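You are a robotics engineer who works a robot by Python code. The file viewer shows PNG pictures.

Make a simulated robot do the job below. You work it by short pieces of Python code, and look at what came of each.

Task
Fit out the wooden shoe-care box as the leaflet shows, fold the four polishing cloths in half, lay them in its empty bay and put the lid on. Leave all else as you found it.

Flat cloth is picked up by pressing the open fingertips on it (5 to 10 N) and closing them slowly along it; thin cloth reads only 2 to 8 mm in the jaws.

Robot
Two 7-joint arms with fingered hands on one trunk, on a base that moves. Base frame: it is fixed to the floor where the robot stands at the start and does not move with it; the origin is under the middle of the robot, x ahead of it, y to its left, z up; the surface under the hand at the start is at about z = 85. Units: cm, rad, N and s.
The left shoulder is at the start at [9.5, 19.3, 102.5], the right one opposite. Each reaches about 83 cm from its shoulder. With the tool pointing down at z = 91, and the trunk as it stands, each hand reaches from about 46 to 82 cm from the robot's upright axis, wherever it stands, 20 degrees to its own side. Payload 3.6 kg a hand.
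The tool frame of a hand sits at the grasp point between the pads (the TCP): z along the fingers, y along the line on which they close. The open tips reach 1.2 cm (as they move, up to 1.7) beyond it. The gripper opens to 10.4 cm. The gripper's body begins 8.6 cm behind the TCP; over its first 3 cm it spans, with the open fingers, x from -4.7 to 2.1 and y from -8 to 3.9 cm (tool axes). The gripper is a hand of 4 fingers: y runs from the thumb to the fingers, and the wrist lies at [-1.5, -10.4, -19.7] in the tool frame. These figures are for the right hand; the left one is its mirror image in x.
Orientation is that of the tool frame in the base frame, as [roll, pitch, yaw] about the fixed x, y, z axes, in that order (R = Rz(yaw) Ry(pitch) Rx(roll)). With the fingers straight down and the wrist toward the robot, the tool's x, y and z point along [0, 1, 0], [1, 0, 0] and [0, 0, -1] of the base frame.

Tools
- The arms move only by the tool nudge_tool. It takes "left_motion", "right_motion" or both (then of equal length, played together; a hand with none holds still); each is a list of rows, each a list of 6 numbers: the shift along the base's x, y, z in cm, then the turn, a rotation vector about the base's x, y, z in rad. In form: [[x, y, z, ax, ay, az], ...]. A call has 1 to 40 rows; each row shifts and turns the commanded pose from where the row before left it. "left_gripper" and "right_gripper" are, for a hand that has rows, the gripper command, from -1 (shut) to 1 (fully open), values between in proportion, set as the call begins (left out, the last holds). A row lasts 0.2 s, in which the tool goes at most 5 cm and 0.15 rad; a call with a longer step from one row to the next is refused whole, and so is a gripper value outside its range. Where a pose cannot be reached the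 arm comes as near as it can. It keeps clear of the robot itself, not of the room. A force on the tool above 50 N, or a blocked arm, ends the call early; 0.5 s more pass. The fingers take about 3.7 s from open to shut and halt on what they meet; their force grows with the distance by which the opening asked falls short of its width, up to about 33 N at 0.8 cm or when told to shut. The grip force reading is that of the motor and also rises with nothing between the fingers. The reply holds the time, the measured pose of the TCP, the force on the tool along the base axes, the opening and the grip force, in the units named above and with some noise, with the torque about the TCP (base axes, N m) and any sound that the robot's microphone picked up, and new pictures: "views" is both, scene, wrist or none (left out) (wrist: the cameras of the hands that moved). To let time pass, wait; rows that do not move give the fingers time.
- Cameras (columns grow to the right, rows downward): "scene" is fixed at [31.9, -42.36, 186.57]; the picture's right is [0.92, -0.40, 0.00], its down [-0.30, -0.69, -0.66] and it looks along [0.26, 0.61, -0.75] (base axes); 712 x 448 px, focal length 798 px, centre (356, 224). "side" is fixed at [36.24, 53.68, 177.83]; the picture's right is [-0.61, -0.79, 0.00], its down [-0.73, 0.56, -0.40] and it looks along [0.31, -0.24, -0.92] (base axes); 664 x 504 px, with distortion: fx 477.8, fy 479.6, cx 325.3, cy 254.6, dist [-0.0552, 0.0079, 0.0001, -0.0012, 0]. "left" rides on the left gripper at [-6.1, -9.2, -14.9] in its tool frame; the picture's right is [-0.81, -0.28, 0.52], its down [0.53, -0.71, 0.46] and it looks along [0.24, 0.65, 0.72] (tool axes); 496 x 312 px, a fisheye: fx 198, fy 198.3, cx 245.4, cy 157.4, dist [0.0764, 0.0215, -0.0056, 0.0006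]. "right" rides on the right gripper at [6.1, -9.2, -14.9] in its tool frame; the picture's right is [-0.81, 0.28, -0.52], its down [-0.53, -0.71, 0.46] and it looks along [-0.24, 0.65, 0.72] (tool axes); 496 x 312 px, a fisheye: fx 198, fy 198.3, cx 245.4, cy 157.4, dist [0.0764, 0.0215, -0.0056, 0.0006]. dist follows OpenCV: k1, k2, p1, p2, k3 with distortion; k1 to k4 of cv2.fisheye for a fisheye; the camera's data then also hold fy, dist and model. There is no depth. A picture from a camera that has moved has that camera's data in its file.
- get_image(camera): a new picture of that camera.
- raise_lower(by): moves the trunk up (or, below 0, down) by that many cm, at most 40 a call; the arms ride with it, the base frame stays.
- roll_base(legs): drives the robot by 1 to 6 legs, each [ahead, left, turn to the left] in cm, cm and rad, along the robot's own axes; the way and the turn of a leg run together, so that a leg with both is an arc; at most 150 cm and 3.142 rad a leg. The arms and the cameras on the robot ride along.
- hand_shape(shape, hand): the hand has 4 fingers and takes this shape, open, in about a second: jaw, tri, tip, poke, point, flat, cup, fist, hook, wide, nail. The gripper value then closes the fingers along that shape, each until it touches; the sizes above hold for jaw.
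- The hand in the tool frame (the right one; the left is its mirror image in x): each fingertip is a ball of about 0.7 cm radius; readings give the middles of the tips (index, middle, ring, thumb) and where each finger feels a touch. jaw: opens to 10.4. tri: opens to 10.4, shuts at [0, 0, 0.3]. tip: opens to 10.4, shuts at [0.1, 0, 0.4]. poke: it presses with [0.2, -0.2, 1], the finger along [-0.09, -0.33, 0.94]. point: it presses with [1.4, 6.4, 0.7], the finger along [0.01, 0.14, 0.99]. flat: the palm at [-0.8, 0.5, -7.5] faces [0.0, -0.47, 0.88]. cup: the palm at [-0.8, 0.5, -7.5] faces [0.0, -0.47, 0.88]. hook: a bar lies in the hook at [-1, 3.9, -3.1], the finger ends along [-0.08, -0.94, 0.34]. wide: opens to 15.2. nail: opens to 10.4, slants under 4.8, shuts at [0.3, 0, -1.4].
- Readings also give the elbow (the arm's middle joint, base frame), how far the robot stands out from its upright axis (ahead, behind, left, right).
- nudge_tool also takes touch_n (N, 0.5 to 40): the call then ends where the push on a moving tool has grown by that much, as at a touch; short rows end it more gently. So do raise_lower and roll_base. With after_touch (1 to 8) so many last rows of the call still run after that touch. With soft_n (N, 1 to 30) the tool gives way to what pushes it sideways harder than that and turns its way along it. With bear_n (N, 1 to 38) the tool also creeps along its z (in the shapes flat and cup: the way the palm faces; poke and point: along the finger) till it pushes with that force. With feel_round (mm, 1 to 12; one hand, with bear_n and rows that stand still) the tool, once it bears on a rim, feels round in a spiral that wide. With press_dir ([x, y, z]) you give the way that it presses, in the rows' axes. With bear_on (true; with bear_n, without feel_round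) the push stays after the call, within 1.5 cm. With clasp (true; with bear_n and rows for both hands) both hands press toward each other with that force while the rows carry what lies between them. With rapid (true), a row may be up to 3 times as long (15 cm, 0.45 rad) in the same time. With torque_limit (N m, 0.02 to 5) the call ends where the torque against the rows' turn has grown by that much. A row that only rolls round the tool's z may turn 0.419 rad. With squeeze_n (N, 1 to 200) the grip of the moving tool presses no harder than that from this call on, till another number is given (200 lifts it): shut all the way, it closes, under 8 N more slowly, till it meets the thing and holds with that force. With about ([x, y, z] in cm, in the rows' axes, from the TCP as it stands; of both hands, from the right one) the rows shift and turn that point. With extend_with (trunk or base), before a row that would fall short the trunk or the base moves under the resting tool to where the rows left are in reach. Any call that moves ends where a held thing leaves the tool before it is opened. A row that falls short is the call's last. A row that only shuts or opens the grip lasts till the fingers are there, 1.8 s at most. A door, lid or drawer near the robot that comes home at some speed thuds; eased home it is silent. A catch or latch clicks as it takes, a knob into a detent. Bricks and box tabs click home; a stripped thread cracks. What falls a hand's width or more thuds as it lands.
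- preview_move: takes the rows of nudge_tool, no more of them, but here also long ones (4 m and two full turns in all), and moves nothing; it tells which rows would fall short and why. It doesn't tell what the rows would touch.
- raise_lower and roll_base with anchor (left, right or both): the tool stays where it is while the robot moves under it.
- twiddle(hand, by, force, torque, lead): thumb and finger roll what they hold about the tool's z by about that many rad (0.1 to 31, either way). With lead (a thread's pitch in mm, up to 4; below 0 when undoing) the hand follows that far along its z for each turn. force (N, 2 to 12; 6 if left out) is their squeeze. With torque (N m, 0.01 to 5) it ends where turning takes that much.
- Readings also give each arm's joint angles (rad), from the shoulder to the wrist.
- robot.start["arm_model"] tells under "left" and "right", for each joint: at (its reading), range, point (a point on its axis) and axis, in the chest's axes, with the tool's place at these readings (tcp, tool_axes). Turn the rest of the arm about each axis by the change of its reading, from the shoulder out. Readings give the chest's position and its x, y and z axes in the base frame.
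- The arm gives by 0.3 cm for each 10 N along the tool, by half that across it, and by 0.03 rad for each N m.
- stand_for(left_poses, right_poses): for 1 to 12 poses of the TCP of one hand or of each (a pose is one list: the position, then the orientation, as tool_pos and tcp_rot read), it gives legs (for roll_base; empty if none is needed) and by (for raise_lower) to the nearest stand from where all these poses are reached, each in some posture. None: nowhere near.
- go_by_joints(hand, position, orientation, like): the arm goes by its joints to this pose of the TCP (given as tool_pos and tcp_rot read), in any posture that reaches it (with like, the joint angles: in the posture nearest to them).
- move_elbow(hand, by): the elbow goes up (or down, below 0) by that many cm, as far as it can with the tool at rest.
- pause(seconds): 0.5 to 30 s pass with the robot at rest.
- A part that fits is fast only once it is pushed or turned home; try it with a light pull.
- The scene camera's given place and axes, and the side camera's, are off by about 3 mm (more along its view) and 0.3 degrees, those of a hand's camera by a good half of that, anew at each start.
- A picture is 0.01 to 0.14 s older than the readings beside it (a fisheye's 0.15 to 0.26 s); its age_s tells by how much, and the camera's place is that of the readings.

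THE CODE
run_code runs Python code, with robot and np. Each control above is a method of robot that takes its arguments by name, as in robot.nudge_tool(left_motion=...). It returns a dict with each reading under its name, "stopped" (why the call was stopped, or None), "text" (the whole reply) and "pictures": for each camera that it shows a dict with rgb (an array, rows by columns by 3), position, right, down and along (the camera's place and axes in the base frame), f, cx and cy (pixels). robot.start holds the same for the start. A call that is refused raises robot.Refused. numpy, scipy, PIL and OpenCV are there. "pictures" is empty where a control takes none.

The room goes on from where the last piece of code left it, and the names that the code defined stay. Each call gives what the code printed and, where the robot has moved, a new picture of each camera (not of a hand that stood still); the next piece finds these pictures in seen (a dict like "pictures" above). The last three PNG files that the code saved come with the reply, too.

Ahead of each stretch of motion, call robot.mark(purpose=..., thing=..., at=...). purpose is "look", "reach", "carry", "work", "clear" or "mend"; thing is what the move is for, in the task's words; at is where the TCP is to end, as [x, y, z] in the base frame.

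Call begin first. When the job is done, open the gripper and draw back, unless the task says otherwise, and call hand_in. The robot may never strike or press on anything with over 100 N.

Request:
begin()

```text
The code runs in /workdir/runs/start0.
time: 0.0
left_tool_pos: [28.71, 43.62, 100.03]
left_tcp_rot: [3.14, 0.0, 1.574]
left_force: [0.0, 0.0, 0.0]
left_moment: [0.0, 0.0, 0.0]
left_grip_width: 10.37
left_finger_force: 0.0
left_shape: jaw
left_fingertips: [[-0.58, 5.86, 0.29], [1.14, 5.91, 0.48], [2.71, 6.04, 0.0], [-0.04, -5.88, 0.21]]
left_joint angles: [-0.501, 1.107, 2.018, 2.211, 1.799, -1.712, 0.215]
left_elbow: [-1.6, 48.3, 98.8]
right_tool_pos: [48.13, 2.76, 97.79]
right_tcp_rot: [-3.142, 0.0, 1.571]
right_force: [0.0, 0.0, 0.0]
right_moment: [0.0, 0.0, 0.0]
right_grip_width: 10.37
right_finger_force: 0.0
right_shape: jaw
right_fingertips: [[0.61, 5.87, 0.24], [-1.07, 5.89, 0.35], [-2.9, 5.91, 0.01], [0.05, -5.93, 0.21]]
right_joint angles: [2.585, 0.358, -1.452, 1.977, 1.346, -1.688, 1.59]
right_elbow: [37.5, -27.5, 114.0]
trunk travel left (down, up): [-25.3, 28.3]
robot x, y, heading: [0.25, 0.15, -0.002]
stands out: [56.0, 29.0, 55.0, 33.0]
chest position: [7.94, -0.0, 103.74]
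chest axes: [[0.8028, 0.0, -0.5963], [0.0, 1.0, 0.0], [0.5963, 0.0, 0.8028]]
at 0 s; pictures: scene, right, left, side
```

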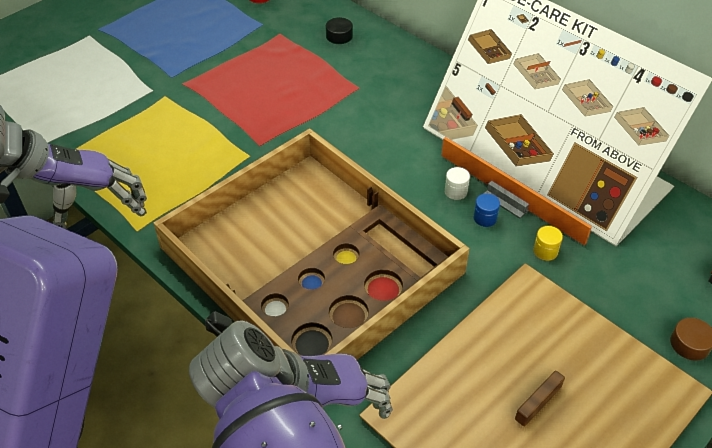

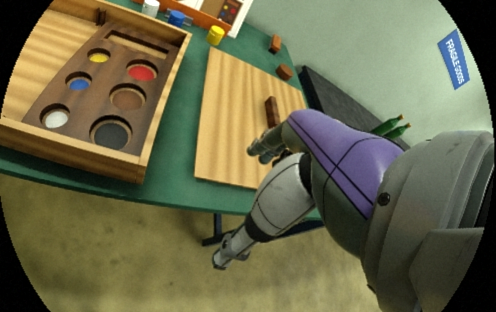

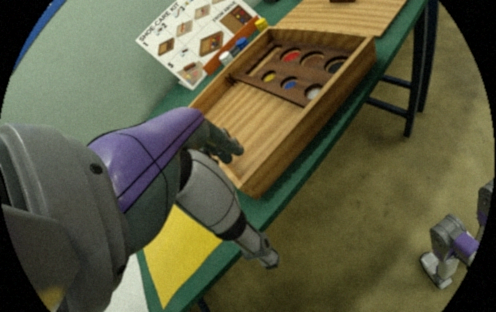

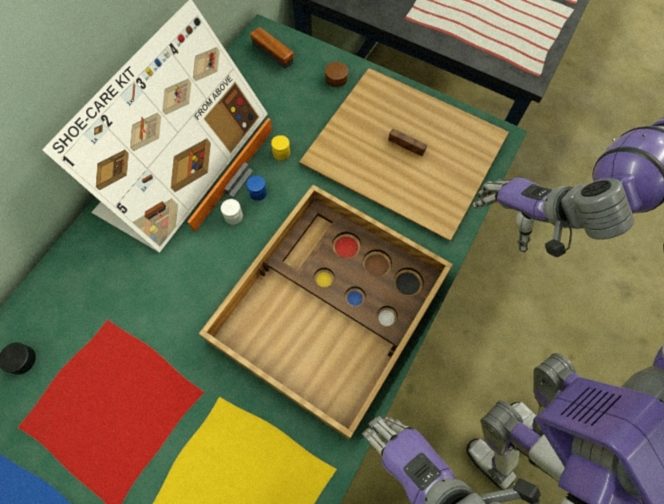

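```python
import cv2, os
from PIL import Image
print(robot.start.keys())
P=robot.start['pictures']
for k,v in P.items():
    print(k,{a:b for a,b in v.items() if a!='rgb'})
def crop(img,x0,y0,x1,y1,s,name):
    im=Image.fromarray(img[y0:y1,x0:x1]).resize((int((x1-x0)*s),int((y1-y0)*s)),Image.LANCZOS); im.save(name); return im
crop(P['scene']['rgb'],410,0,712,270,4,'a.png')
crop(P['side']['rgb'],30,0,330,270,4,'b.png')
print(robot.start['arm_model'])
print(robot.start['text'])
print([x for x in dir(robot) if not x.startswith('_')])
```

```text
dict_keys(['stopped', 'text', 'time', 'left_tool_pos', 'left_tcp_rot', 'left_force', 'left_moment', 'left_grip_width', 'left_finger_force', 'left_shape', 'left_fingertips', 'left_joint angles', 'left_elbow', 'right_tool_pos', 'right_tcp_rot', 'right_force', 'right_moment', 'right_grip_width', 'right_finger_force', 'right_shape', 'right_fingertips', 'right_joint angles', 'right_elbow', 'trunk travel left (down, up)', 'robot x, y, heading', 'stands out', 'chest position', 'chest axes', 'pictures', 'arm_model'])
scene {'position': array([ 31.9 , -42.36, 186.57]), 'right': array([ 0.9171, -0.3986,  0.    ]), 'down': array([-0.2985, -0.6869, -0.6626]), 'along': array([ 0.2641,  0.6077, -0.749 ]), 'f': 798.0, 'cx': 356.0, 'cy': 224.0, 'age_s': 0.068}
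right {'position': array([ 39.02,   8.92, 112.75]), 'right': array([ 0.2744, -0.81  ,  0.5182]), 'down': array([-0.7131, -0.5328, -0.4555]), 'along': array([ 0.6451, -0.2446, -0.7239]), 'f': 198.0, 'cx': 245.4, 'cy': 157.4, 'fy': 198.3, 'dist': array([ 0.0764,  0.0215, -0.0056,  0.0006]), 'model': 'fisheye', 'age_s': 0.247}
left {'position': array([ 19.55,  37.51, 114.91]), 'right': array([-0.2725, -0.8112, -0.5174]), 'down': array([-0.7127,  0.5315, -0.4579]), 'along': array([ 0.6465,  0.244 , -0.7229]), 'f': 198.0, 'cx': 245.4, 'cy': 157.4, 'fy': 198.3, 'dist': array([ 0.0764,  0.0215, -0.0056,  0.0006]), 'model': 'fisheye', 'age_s': 0.25}
side {'position': array([ 36.24,  53.68, 177.83]), 'right': array([-0.6093, -0.7929,  0.    ]), 'down': array([-0.7282,  0.5596, -0.3957]), 'along': array([ 0.3137, -0.2411, -0.9184]), 'f': 477.8, 'cx': 325.3, 'cy': 254.6, 'fy': 479.6, 'dist': array([-0.0552,  0.0079,  0.0001, -0.0012,  0.    ]), 'model': 'radial', 'age_s': 0.082}
{'left': {'at': [-0.50161, 1.10602, 2.01795, 2.21063, 1.79909, -1.71269, 0.2152], 'range': [[-1.15192, 2.96706], [-0.40143, 2.56563], [-2.56563, 2.56563], [0.03491, 2.51327], [-2.86234, 2.86234], [-2.00713, 2.00713], [-3.00197, 3.00197]], 'point': [[2.0, 12.46, 0.0], [2.0, 19.26, 0.0], [-0.02, 27.63, -3.68], [-4.7, 48.33, -9.6], [-3.94, 49.19, 0.0], [-1.29, 45.09, 18.97], [3.99, 45.1, 17.43]], 'axis': [[0.0, -1.0, 0.0], [0.8768, 0.0, -0.4809], [0.2156, -0.8939, 0.393], [0.9765, 0.1938, -0.0947], [-0.1355, 0.2095, -0.9684], [-0.0576, -0.9774, -0.2034], [-0.96, -0.0017, 0.28]], 'slides': [False, False, False, False, False, False, False], 'tcp': [18.88, 43.62, 9.41], 'tool_axes': [[-0.0023, 1.0, -0.0016], [0.8014, 0.0028, 0.5982], [0.5982, 0.0001, -0.8014]]}, 'right': {'at': [2.58518, 0.35779, -1.45246, 1.97746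, 1.34582, -1.68861, 1.59069], 'range': [[-1.15192, 2.96706], [-0.40143, 2.56563], [-2.56563, 2.56563], [0.03491, 2.51327], [-2.86234, 2.86234], [-2.00713, 2.00713], [-3.00197, 3.00197]], 'point': [[2.0, -12.46, 0.0], [2.0, -19.26, 0.0], [6.63, -22.54, 7.44], [17.68, -27.48, 25.86], [18.0, -18.19, 28.53], [15.67, 1.25, 28.8], [20.94, 1.26, 27.25]], 'axis': [[0.0, -1.0, 0.0], [0.8492, 0.0, -0.5281], [0.4947, -0.3502, 0.7954], [-0.8651, -0.1106, 0.4893], [-0.1191, 0.9928, 0.0138], [0.282, 0.0205, 0.9592], [0.9594, 0.0007, -0.2821]], 'slides': [False, False, False, False, False, False, False], 'tcp': [35.81, 2.76, 19.2], 'tool_axes': [[-0.0008, 1.0, -0.0004], [0.8027, 0.0009, 0.5964], [0.5964, 0.0002, -0.8027]]}}
time: 0.0
left_tool_pos: [28.71, 43.62, 100.03]
left_tcp_rot: [3.14, 0.0, 1.574]
left_force: [0.0, 0.0, 0.0]
left_moment: [0.0, 0.0, 0.0]
left_grip_width: 10.37
left_finger_force: 0.0
left_shape: jaw
left_fingertips: [[-0.58, 5.86, 0.29], [1.14, 5.91, 0.48], [2.71, 6.04, 0.0], [-0.04, -5.88, 0.21]]
left_joint angles: [-0.501, 1.107, 2.018, 2.211, 1.799, -1.712, 0.215]
left_elbow: [-1.6, 48.3, 98.8]
right_tool_pos: [48.13, 2.76, 97.79]
right_tcp_rot: [-3.142, 0.0, 1.571]
right_force: [0.0, 0.0, 0.0]
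right_moment: [0.0, 0.0, 0.0]
right_grip_width: 10.37
right_finger_force: 0.0
right_shape: jaw
right_fingertips: [[0.61, 5.87, 0.24], [-1.07, 5.89, 0.35], [-2.9, 5.91, 0.01], [0.05, -5.93, 0.21]]
right_joint angles: [2.585, 0.358, -1.452, 1.977, 1.346, -1.688, 1.59]
right_elbow: [37.5, -27.5, 114.0]
trunk travel left (down, up): [-25.3, 28.3]
robot x, y, heading: [0.25, 0.15, -0.002]
stands out: [56.0, 29.0, 55.0, 33.0]
chest position: [7.94, -0.0, 103.74]
chest axes: [[0.8028, 0.0, -0.5963], [0.0, 1.0, 0.0], [0.5963, 0.0, 0.8028]]
['Refused', 'start']
at 0 s; pictures: a.png, b.png
```

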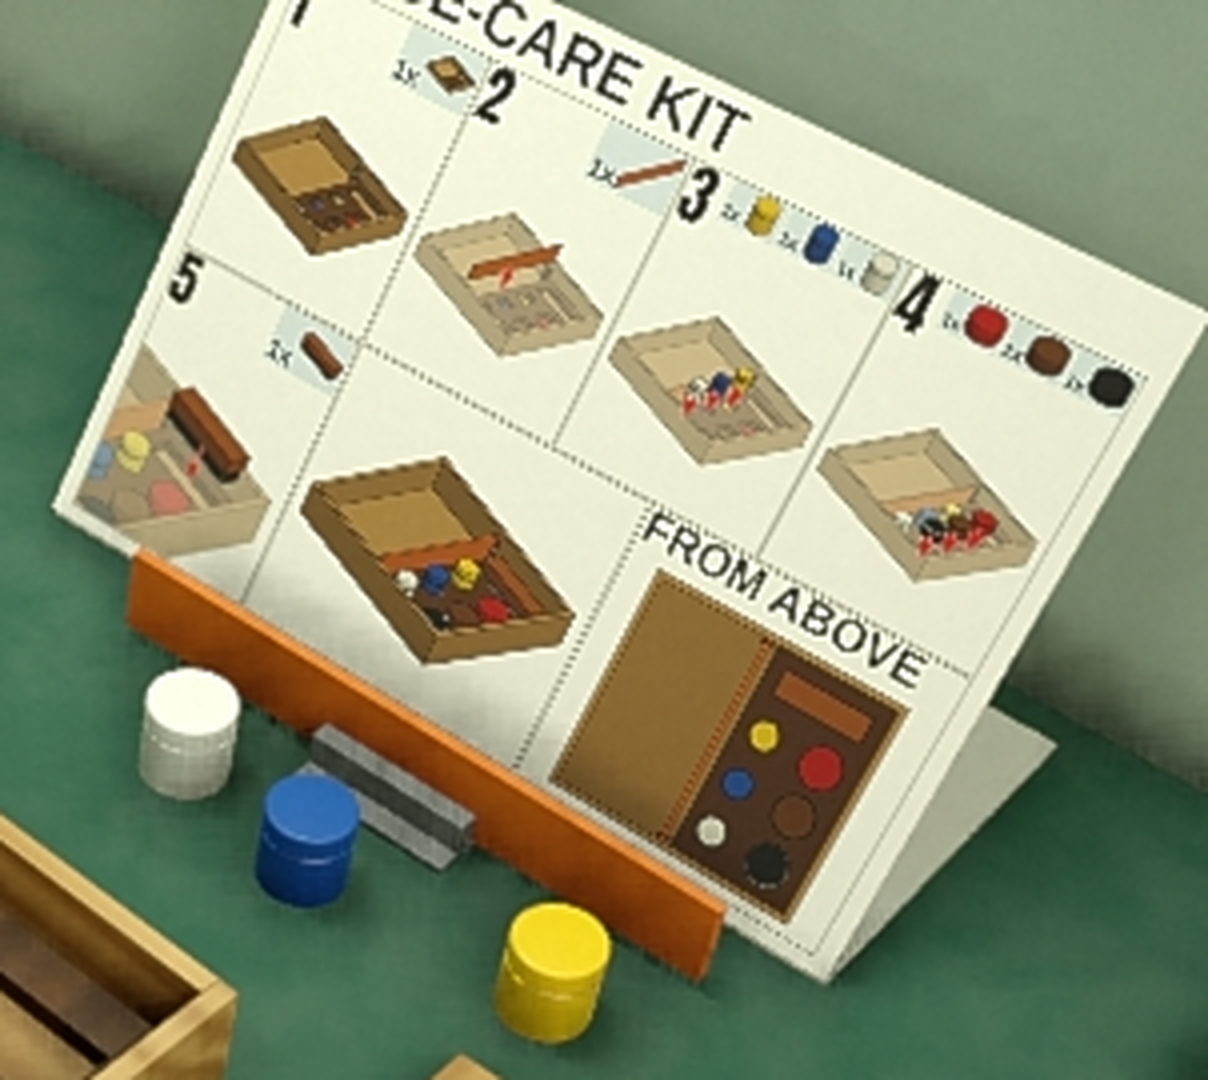

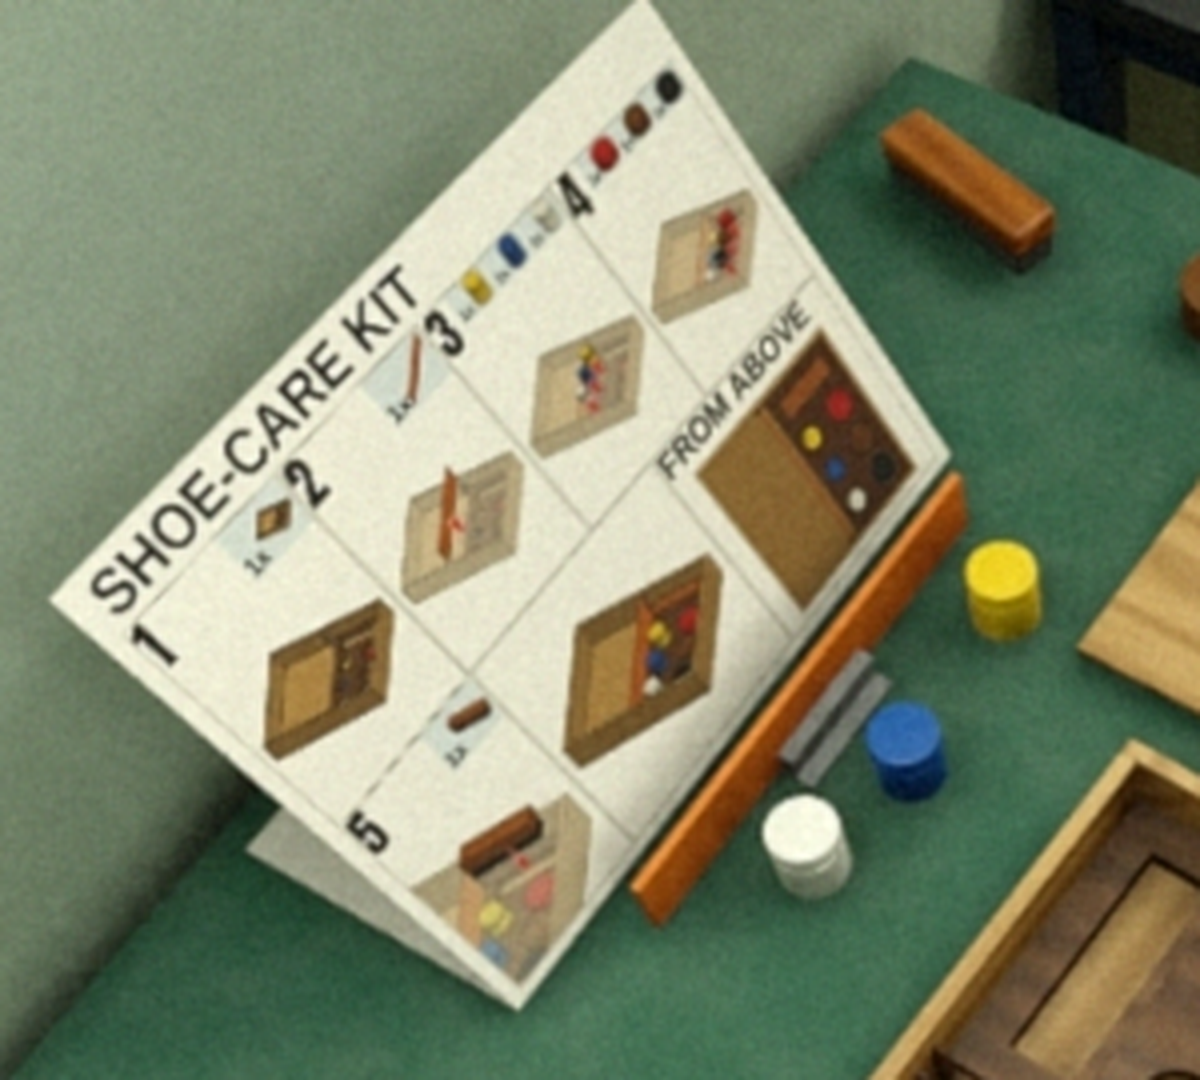

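```python
from scipy.spatial.transform import Rotation as Rot
from scipy.optimize import least_squares
def proj(c,X):
    X=np.asarray(X,float); d=X-np.asarray(c['position'])
    x=d@np.asarray(c['right']); y=d@np.asarray(c['down']); z=d@np.asarray(c['along'])
    fx=c['f']; fy=c.get('fy',fx); m=c.get('model')
    if m=='fisheye':
        r=np.hypot(x,y)+1e-12; th=np.arctan2(r,z); k=c['dist']
        td=th*(1+k[0]*th**2+k[1]*th**4+k[2]*th**6+k[3]*th**8)
        return np.stack([c['cx']+fx*td*x/r,c['cy']+fy*td*y/r],-1)
    a=x/z;b=y/z
    if m=='radial':
        k1,k2,p1,p2,k3=c['dist']; r2=a*a+b*b; s=1+k1*r2+k2*r2**2+k3*r2**3
        a,b=a*s+2*p1*a*b+p2*(r2+2*a*a), b*s+p1*(r2+2*b*b)+2*p2*a*b
    return np.stack([c['cx']+fx*a,c['cy']+fy*b],-1)
def ray(c,uv):
    fx=c['f']; fy=c.get('fy',fx); m=c.get('model')
    a=(uv[0]-c['cx'])/fx; b=(uv[1]-c['cy'])/fy
    if m=='fisheye':
        td=np.hypot(a,b)+1e-12; th=td; k=c['dist']
        for i in range(30):
            f=th*(1+k[0]*th**2+k[1]*th**4+k[2]*th**6+k[3]*th**8)-td
            th-=f/(1+3*k[0]*th**2+5*k[1]*th**4+7*k[2]*th**6+9*k[3]*th**8)
        v=np.array([np.sin(th)*a/td,np.sin(th)*b/td,np.cos(th)])
    else:
        if m=='radial':
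            K=np.array([[fx,0,c['cx']],[0,fy,c['cy']],[0,0,1]])
            a,b=cv2.undistortPoints(np.array([[uv]],float),K,np.array(c['dist']))[0,0]
        v=np.array([a,b,1.])
    d=v[0]*np.asarray(c['right'])+v[1]*np.asarray(c['down'])+v[2]*np.asarray(c['along'])
    return d/np.linalg.norm(d)
def onz(c,uv,z):
    d=ray(c,uv); p=np.asarray(c['position']); return p+d*(z-p[2])/d[2]
def tri(*obs):
    A=np.zeros((3,3));b=np.zeros(3)
    for c,uv in obs:
        d=ray(c,uv);M=np.eye(3)-np.outer(d,d);A+=M;b+=M@np.asarray(c['position'])
    X=np.linalg.solve(A,b)
    return X,[np.round(proj(c,X)-uv,1) for c,uv in obs]
def snap(cam,n=4):
    ims=[]
    for i in range(n):
        r=robot.get_image(camera=cam); c=r['pictures'][cam]; ims.append(c['rgb'].astype(float))
    c=dict(c); c['rgb']=np.clip(np.mean(ims,0)+.5,0,255).astype(np.uint8); return c
def ortho(c,z,x0,x1,y0,y1,s=10,name=None,grid=5,gain=1.0):
    # picture: up = +x, left = +y
    xs=x1-(np.arange(int((x1-x0)*s)))/s; ys=y1-(np.arange(int((y1-y0)*s)))/s
    X,Y=np.meshgrid(xs,ys,indexing='ij')
    uv=proj(c,np.stack([X,Y,np.full_like(X,z)],-1)).astype(np.float32)
    im=cv2.remap(c['rgb'],uv[...,0],uv[...,1],cv2.INTER_CUBIC)
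    if gain!=1: im=np.clip(255*(im/255.)**(1/gain),0,255).astype(np.uint8)
    if grid:
        ov=im.copy()
        for x in np.arange(np.ceil(x0/grid)*grid,x1,grid):
            r=int(round((x1-x)*s)); cv2.line(ov,(0,r),(ov.shape[1],r),(255,255,255),1); cv2.putText(im,'%g'%x,(2,r-2),0,.4,(255,0,255),1)
        for y in np.arange(np.ceil(y0/grid)*grid,y1,grid):
            q=int(round((y1-y)*s)); cv2.line(ov,(q,0),(q,ov.shape[0]),(255,255,255),1); cv2.putText(im,'%g'%y,(q+2,12),0,.4,(255,0,255),1)
        im=cv2.addWeighted(im,.78,ov,.22,0)
    if name: Image.fromarray(im).save(name)
    return im
S0=snap('scene',8); D0=snap('side',8)
print(robot.get_image(camera='scene')['text'])
ortho(S0,85,20,120,-35,100,9,'a.png'); ortho(D0,85,20,120,-35,100,9,'b.png')
```

```text
taken
at 0 s; pictures: a.png, b.png
```

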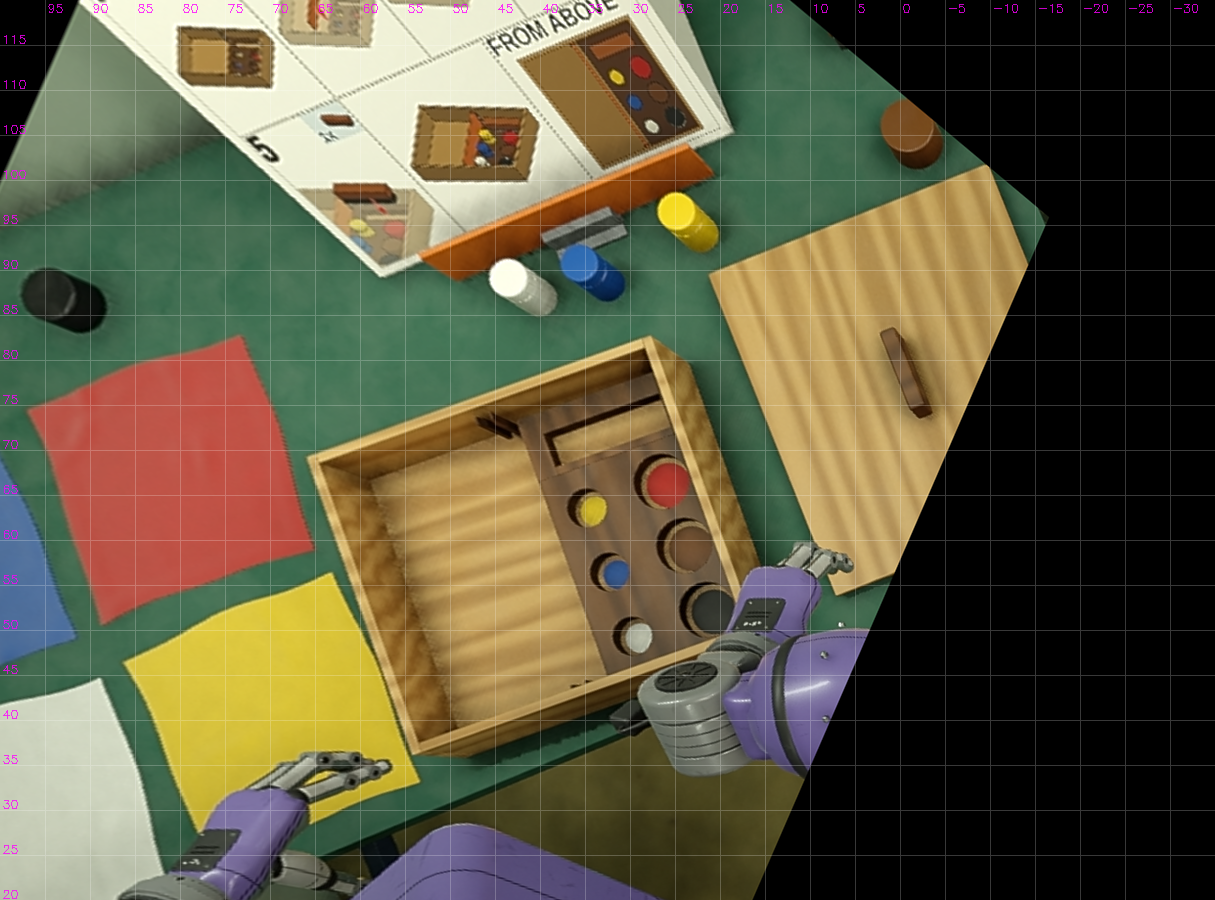

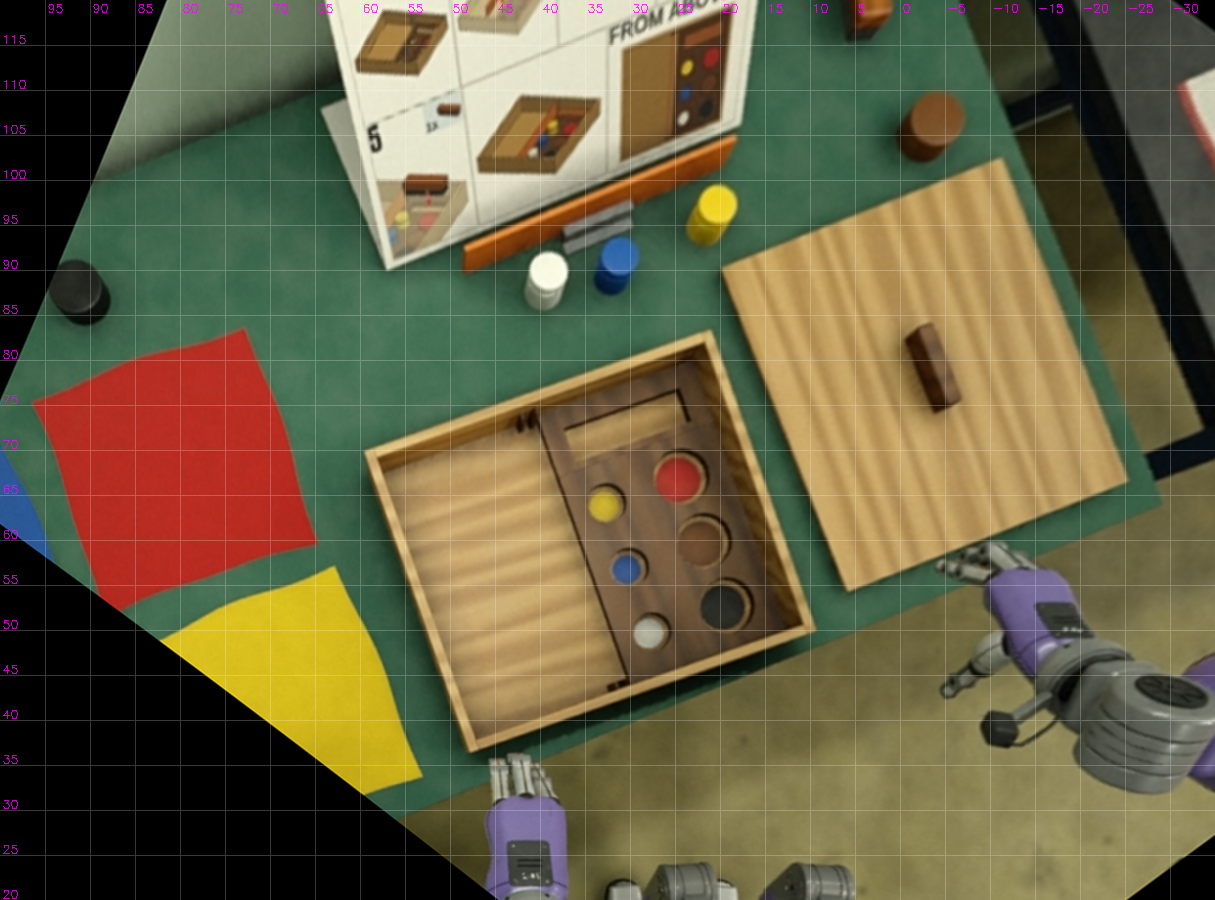

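```python
R0=snap('right',8); L0=snap('left',8)
def zoom(c,x0,y0,x1,y1,s,name=None,grid=10,gain=1.0,pts=None):
    img=c['rgb'] if isinstance(c,dict) else c
    W=int((x1-x0)*s);H=int((y1-y0)*s)
    # output pixel (i,j) <-> source (x0+i/s, y0+j/s)
    mx,my=np.meshgrid(x0+np.arange(W)/s,y0+np.arange(H)/s)
    im=cv2.remap(img,mx.astype(np.float32),my.astype(np.float32),cv2.INTER_CUBIC)
    if gain!=1: im=np.clip(255*(im/255.)**(1/gain),0,255).astype(np.uint8)
    if grid:
        for x in range(int(np.ceil(x0/grid)*grid),int(x1),grid):
            q=int(round((x-x0)*s)); cv2.line(im,(q,0),(q,8),(255,0,255),1); 
            if (x//grid)%2==0 or grid*s>45: cv2.putText(im,str(x),(q+2,18),0,.4,(255,0,255),1)
        for y in range(int(np.ceil(y0/grid)*grid),int(y1),grid):
            q=int(round((y-y0)*s)); cv2.line(im,(0,q),(8,q),(255,0,255),1); 
            if (y//grid)%2==0 or grid*s>45: cv2.putText(im,str(y),(10,q+4),0,.4,(255,0,255),1)
    if pts is not None:
        for p in np.asarray(pts).reshape(-1,2):
            cv2.circle(im,(int(round((p[0]-x0)*s)),int(round((p[1]-y0)*s))),2,(0,255,255),-1)
    if name: Image.fromarray(im).save(name)
    return im
ortho(S0,85,0,110,50,160,9,'a.png')
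zoom(S0,140,110,490,380,4,'b.png')
zoom(D0,190,170,470,450,4,'c.png')
```

```text
at 0 s; pictures: a.png, b.png, c.png
```

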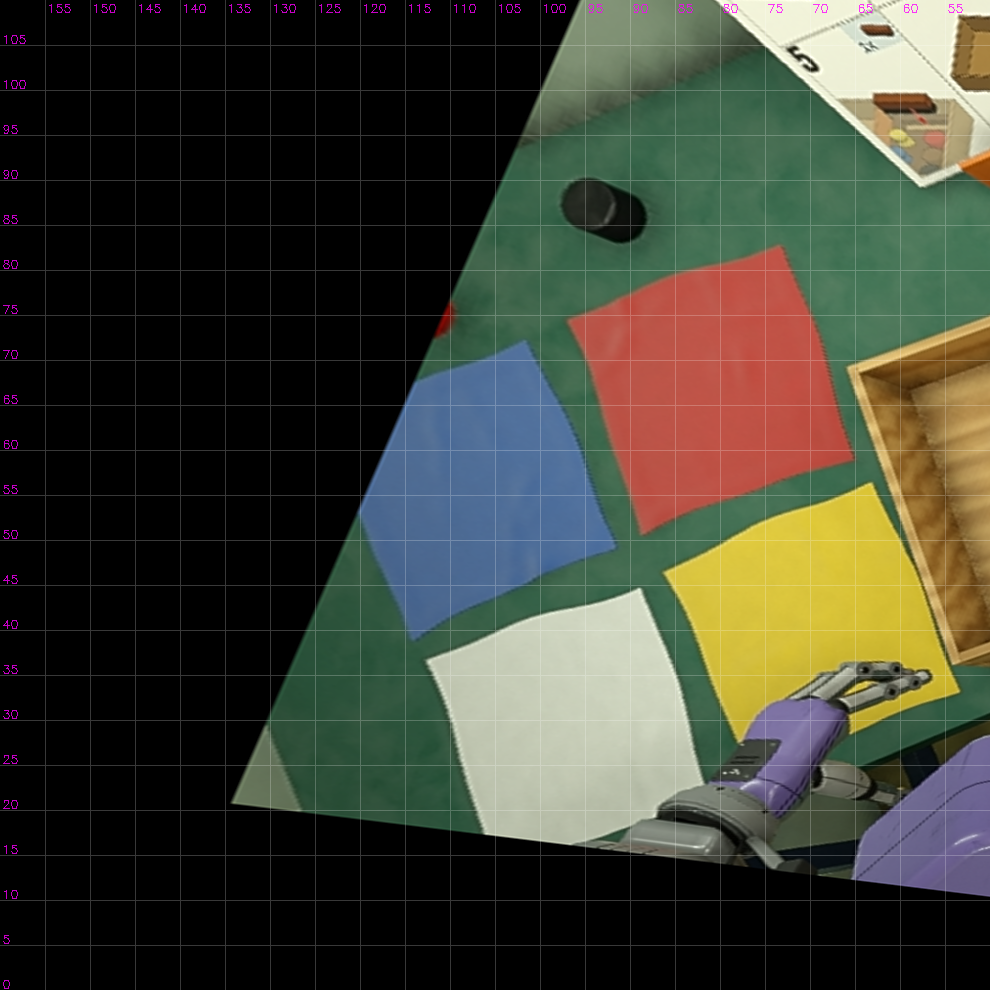

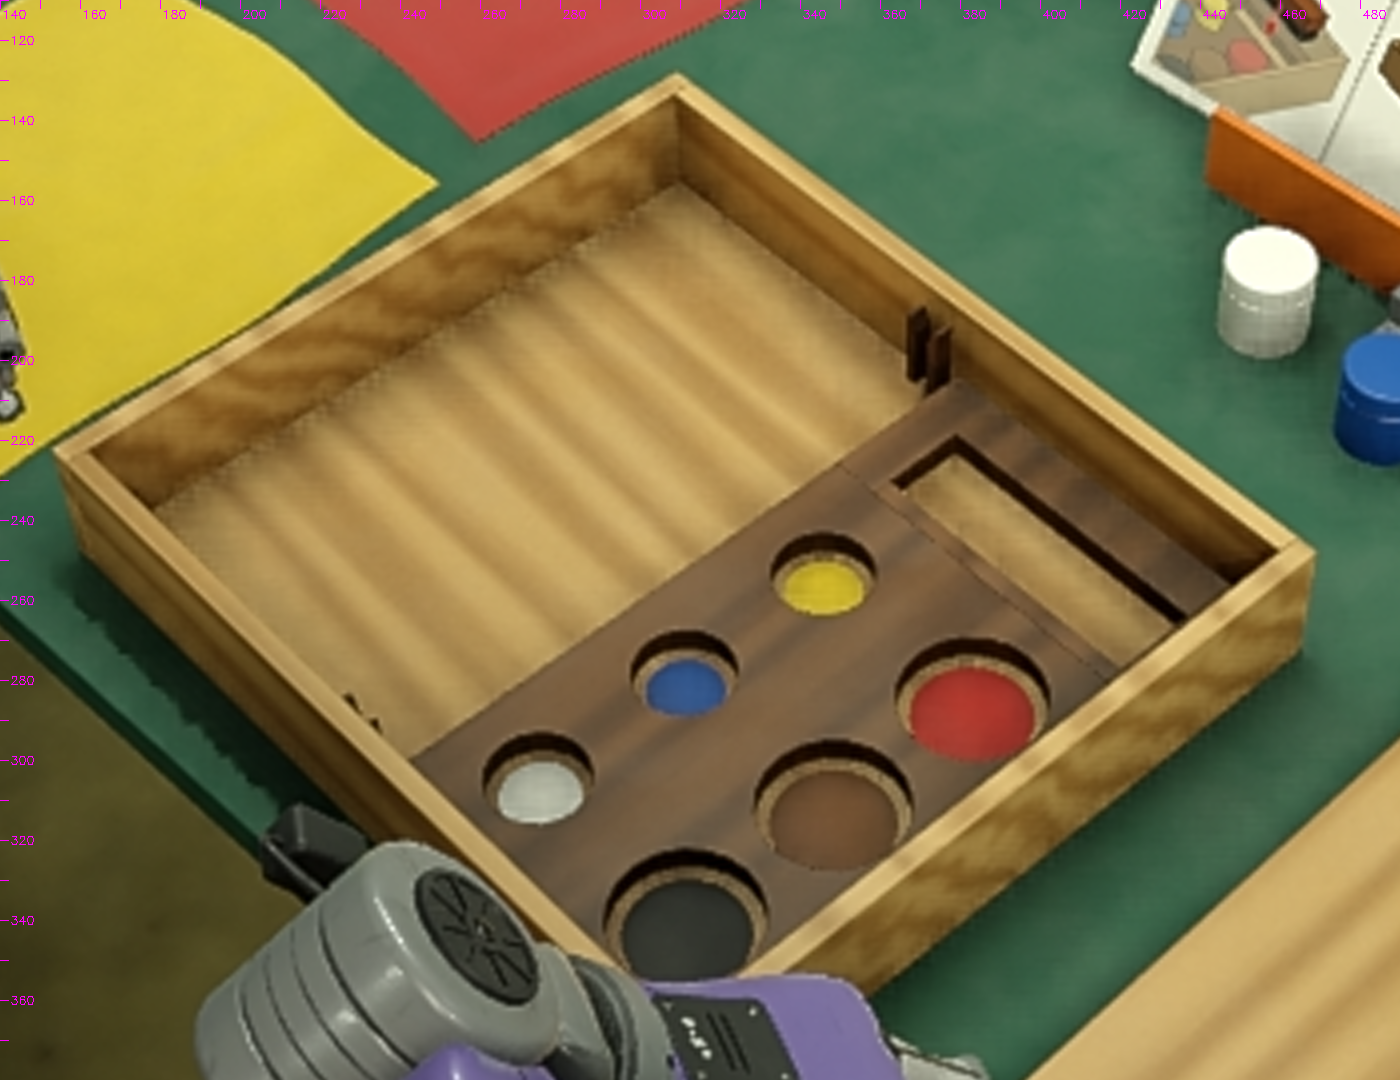

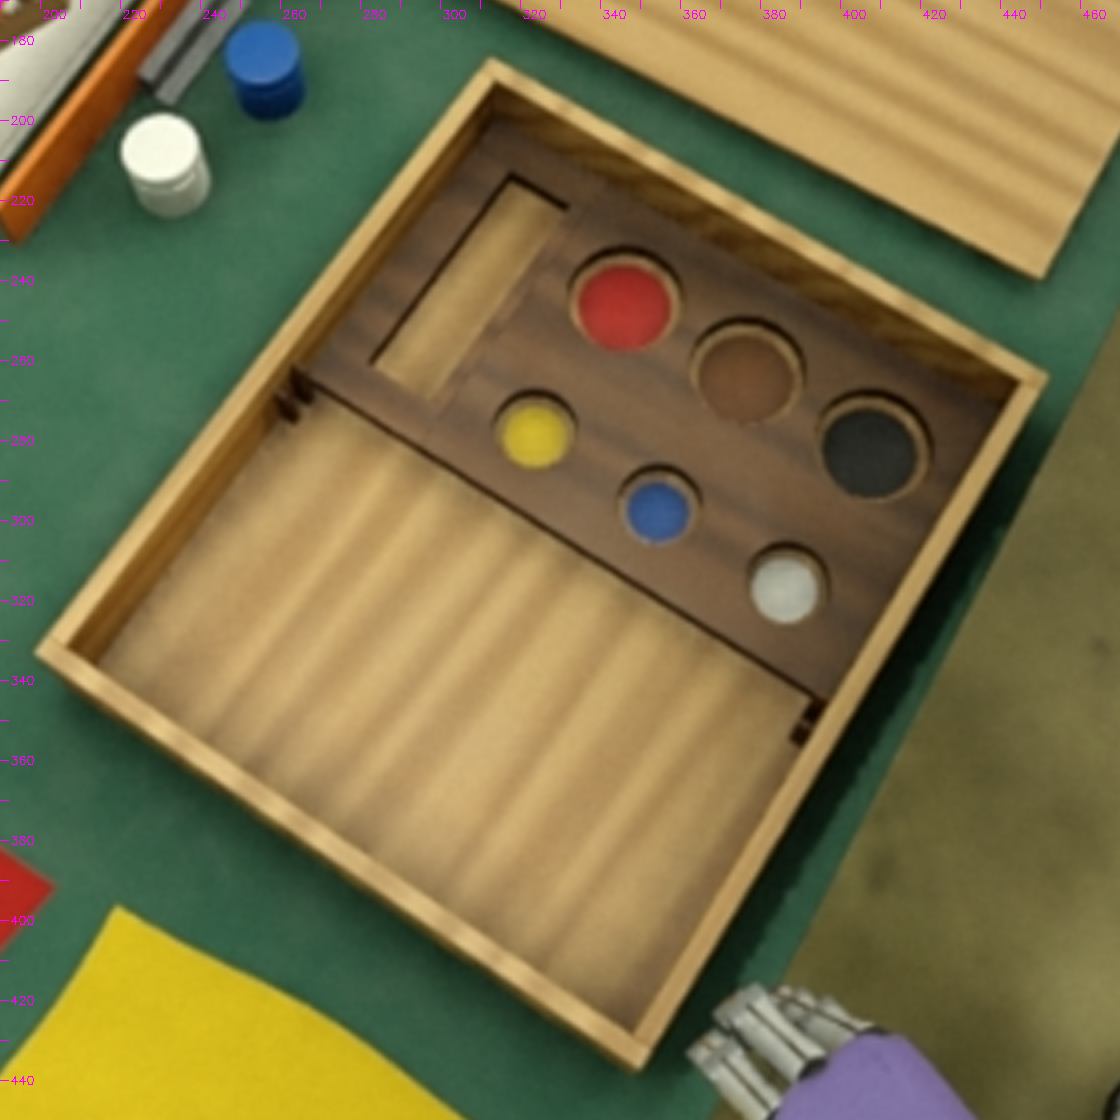

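```python
zoom(R0,0,0,320,220,4.5,'a.png')
zoom(L0,130,0,410,220,5,'b.png')
zoom(D0,160,10,530,260,4,'c.png')
```

```text
at 0 s; pictures: a.png, b.png, c.png
```

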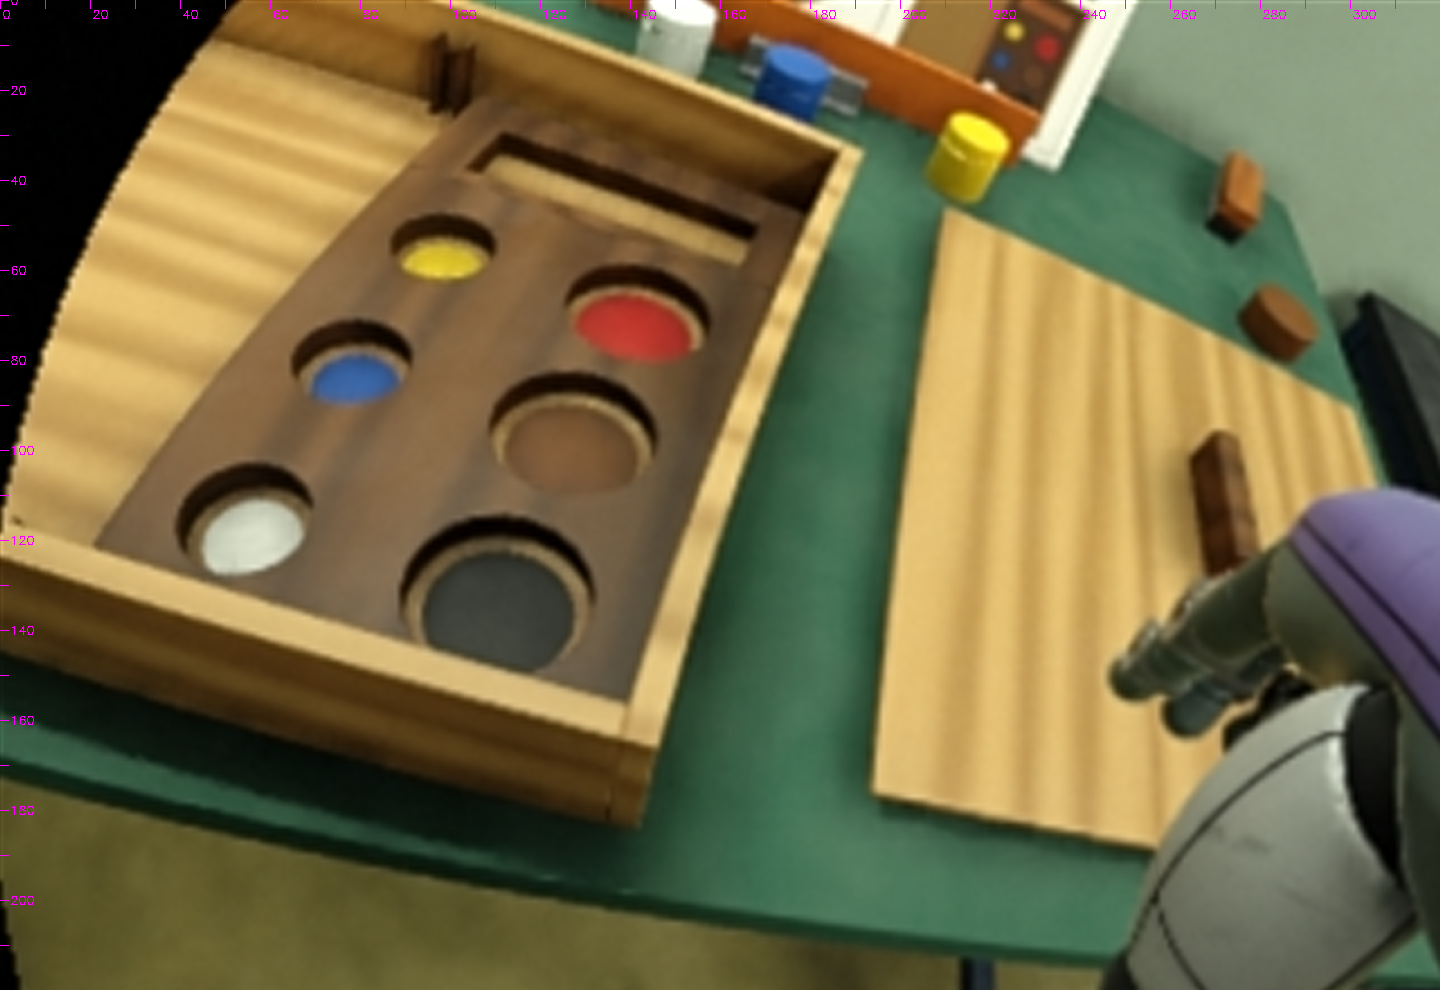

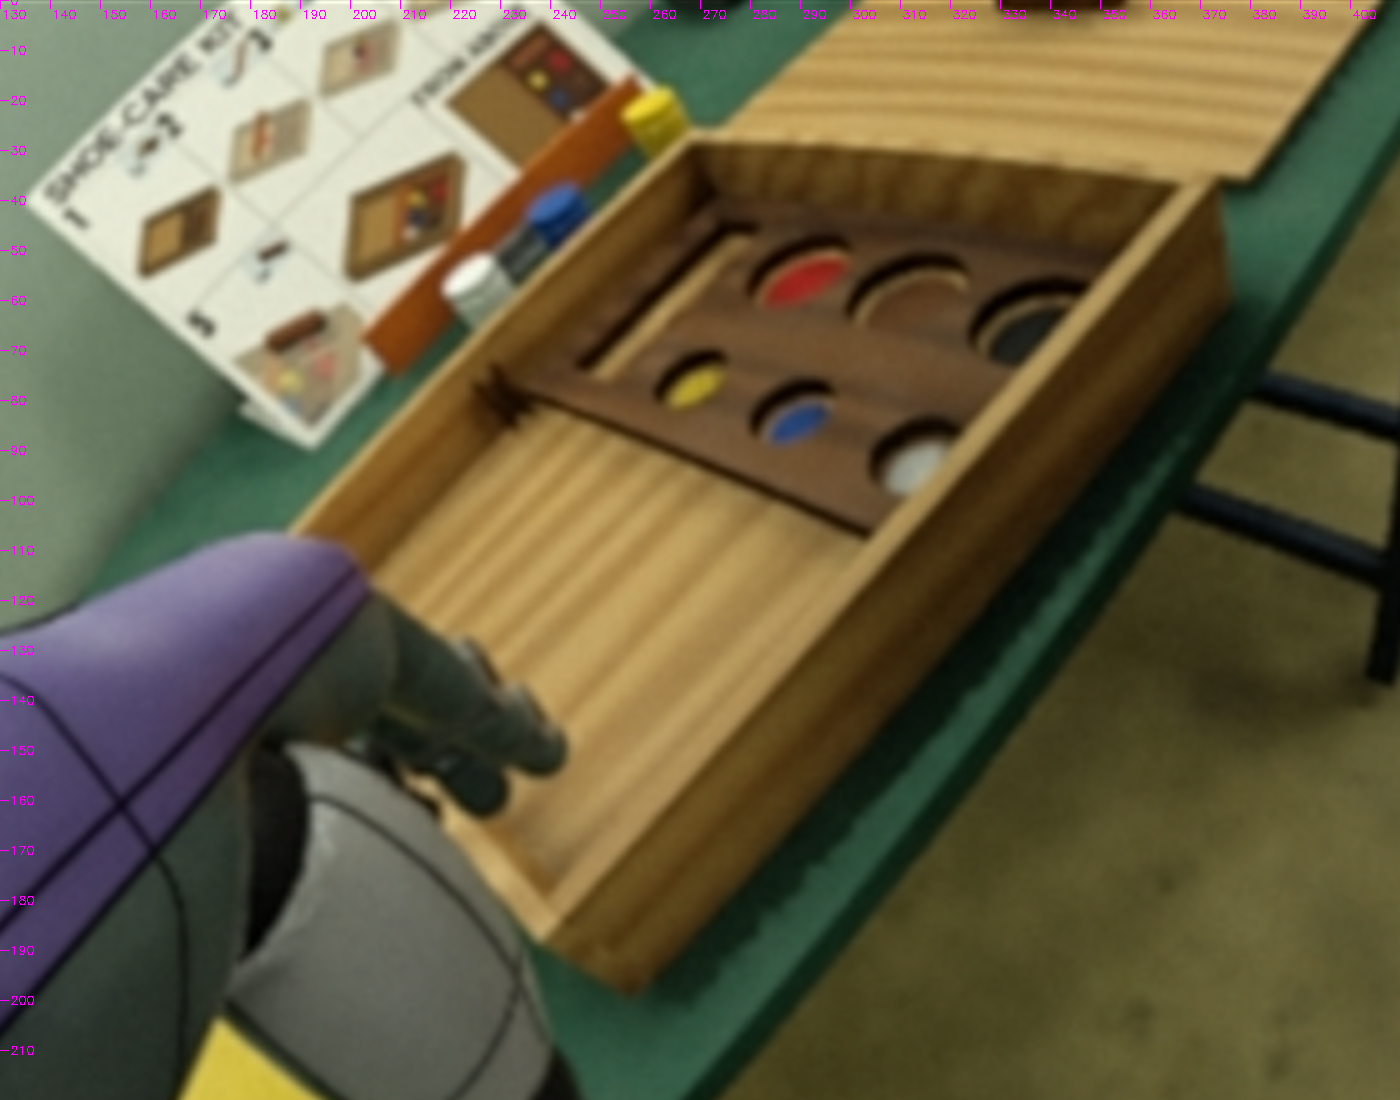

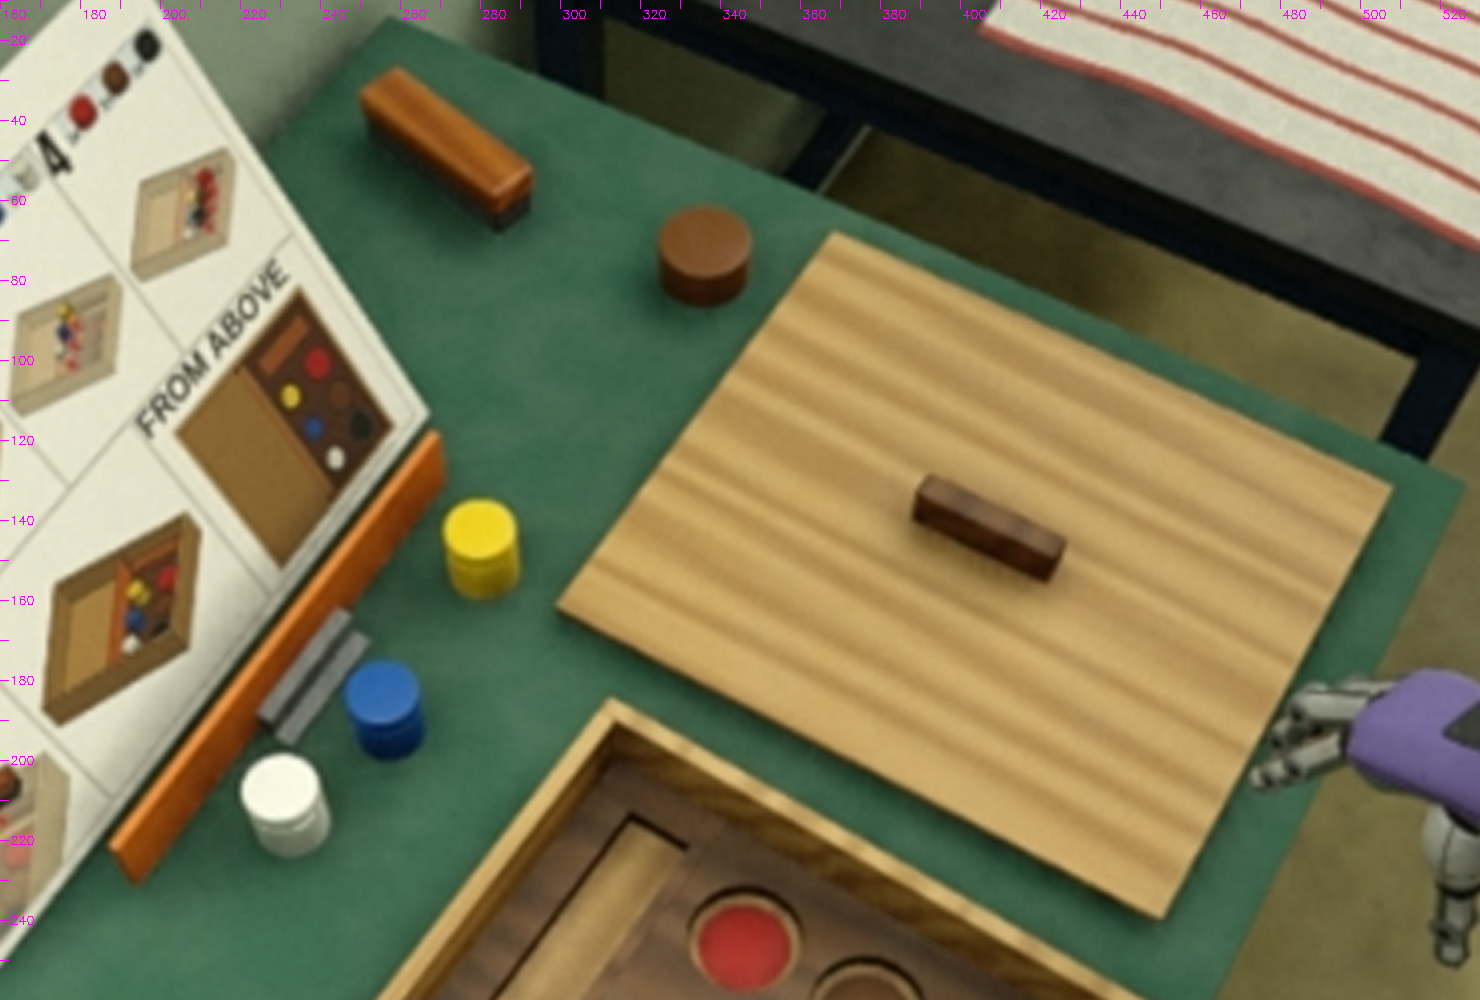

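```python
zoom(S0,420,120,620,280,7,'a.png')
zoom(D0,170,100,320,250,8,'b.png')
zoom(S0,340,240,712,448,4,'c.png')
```

```text
at 0 s; pictures: a.png, b.png, c.png
```

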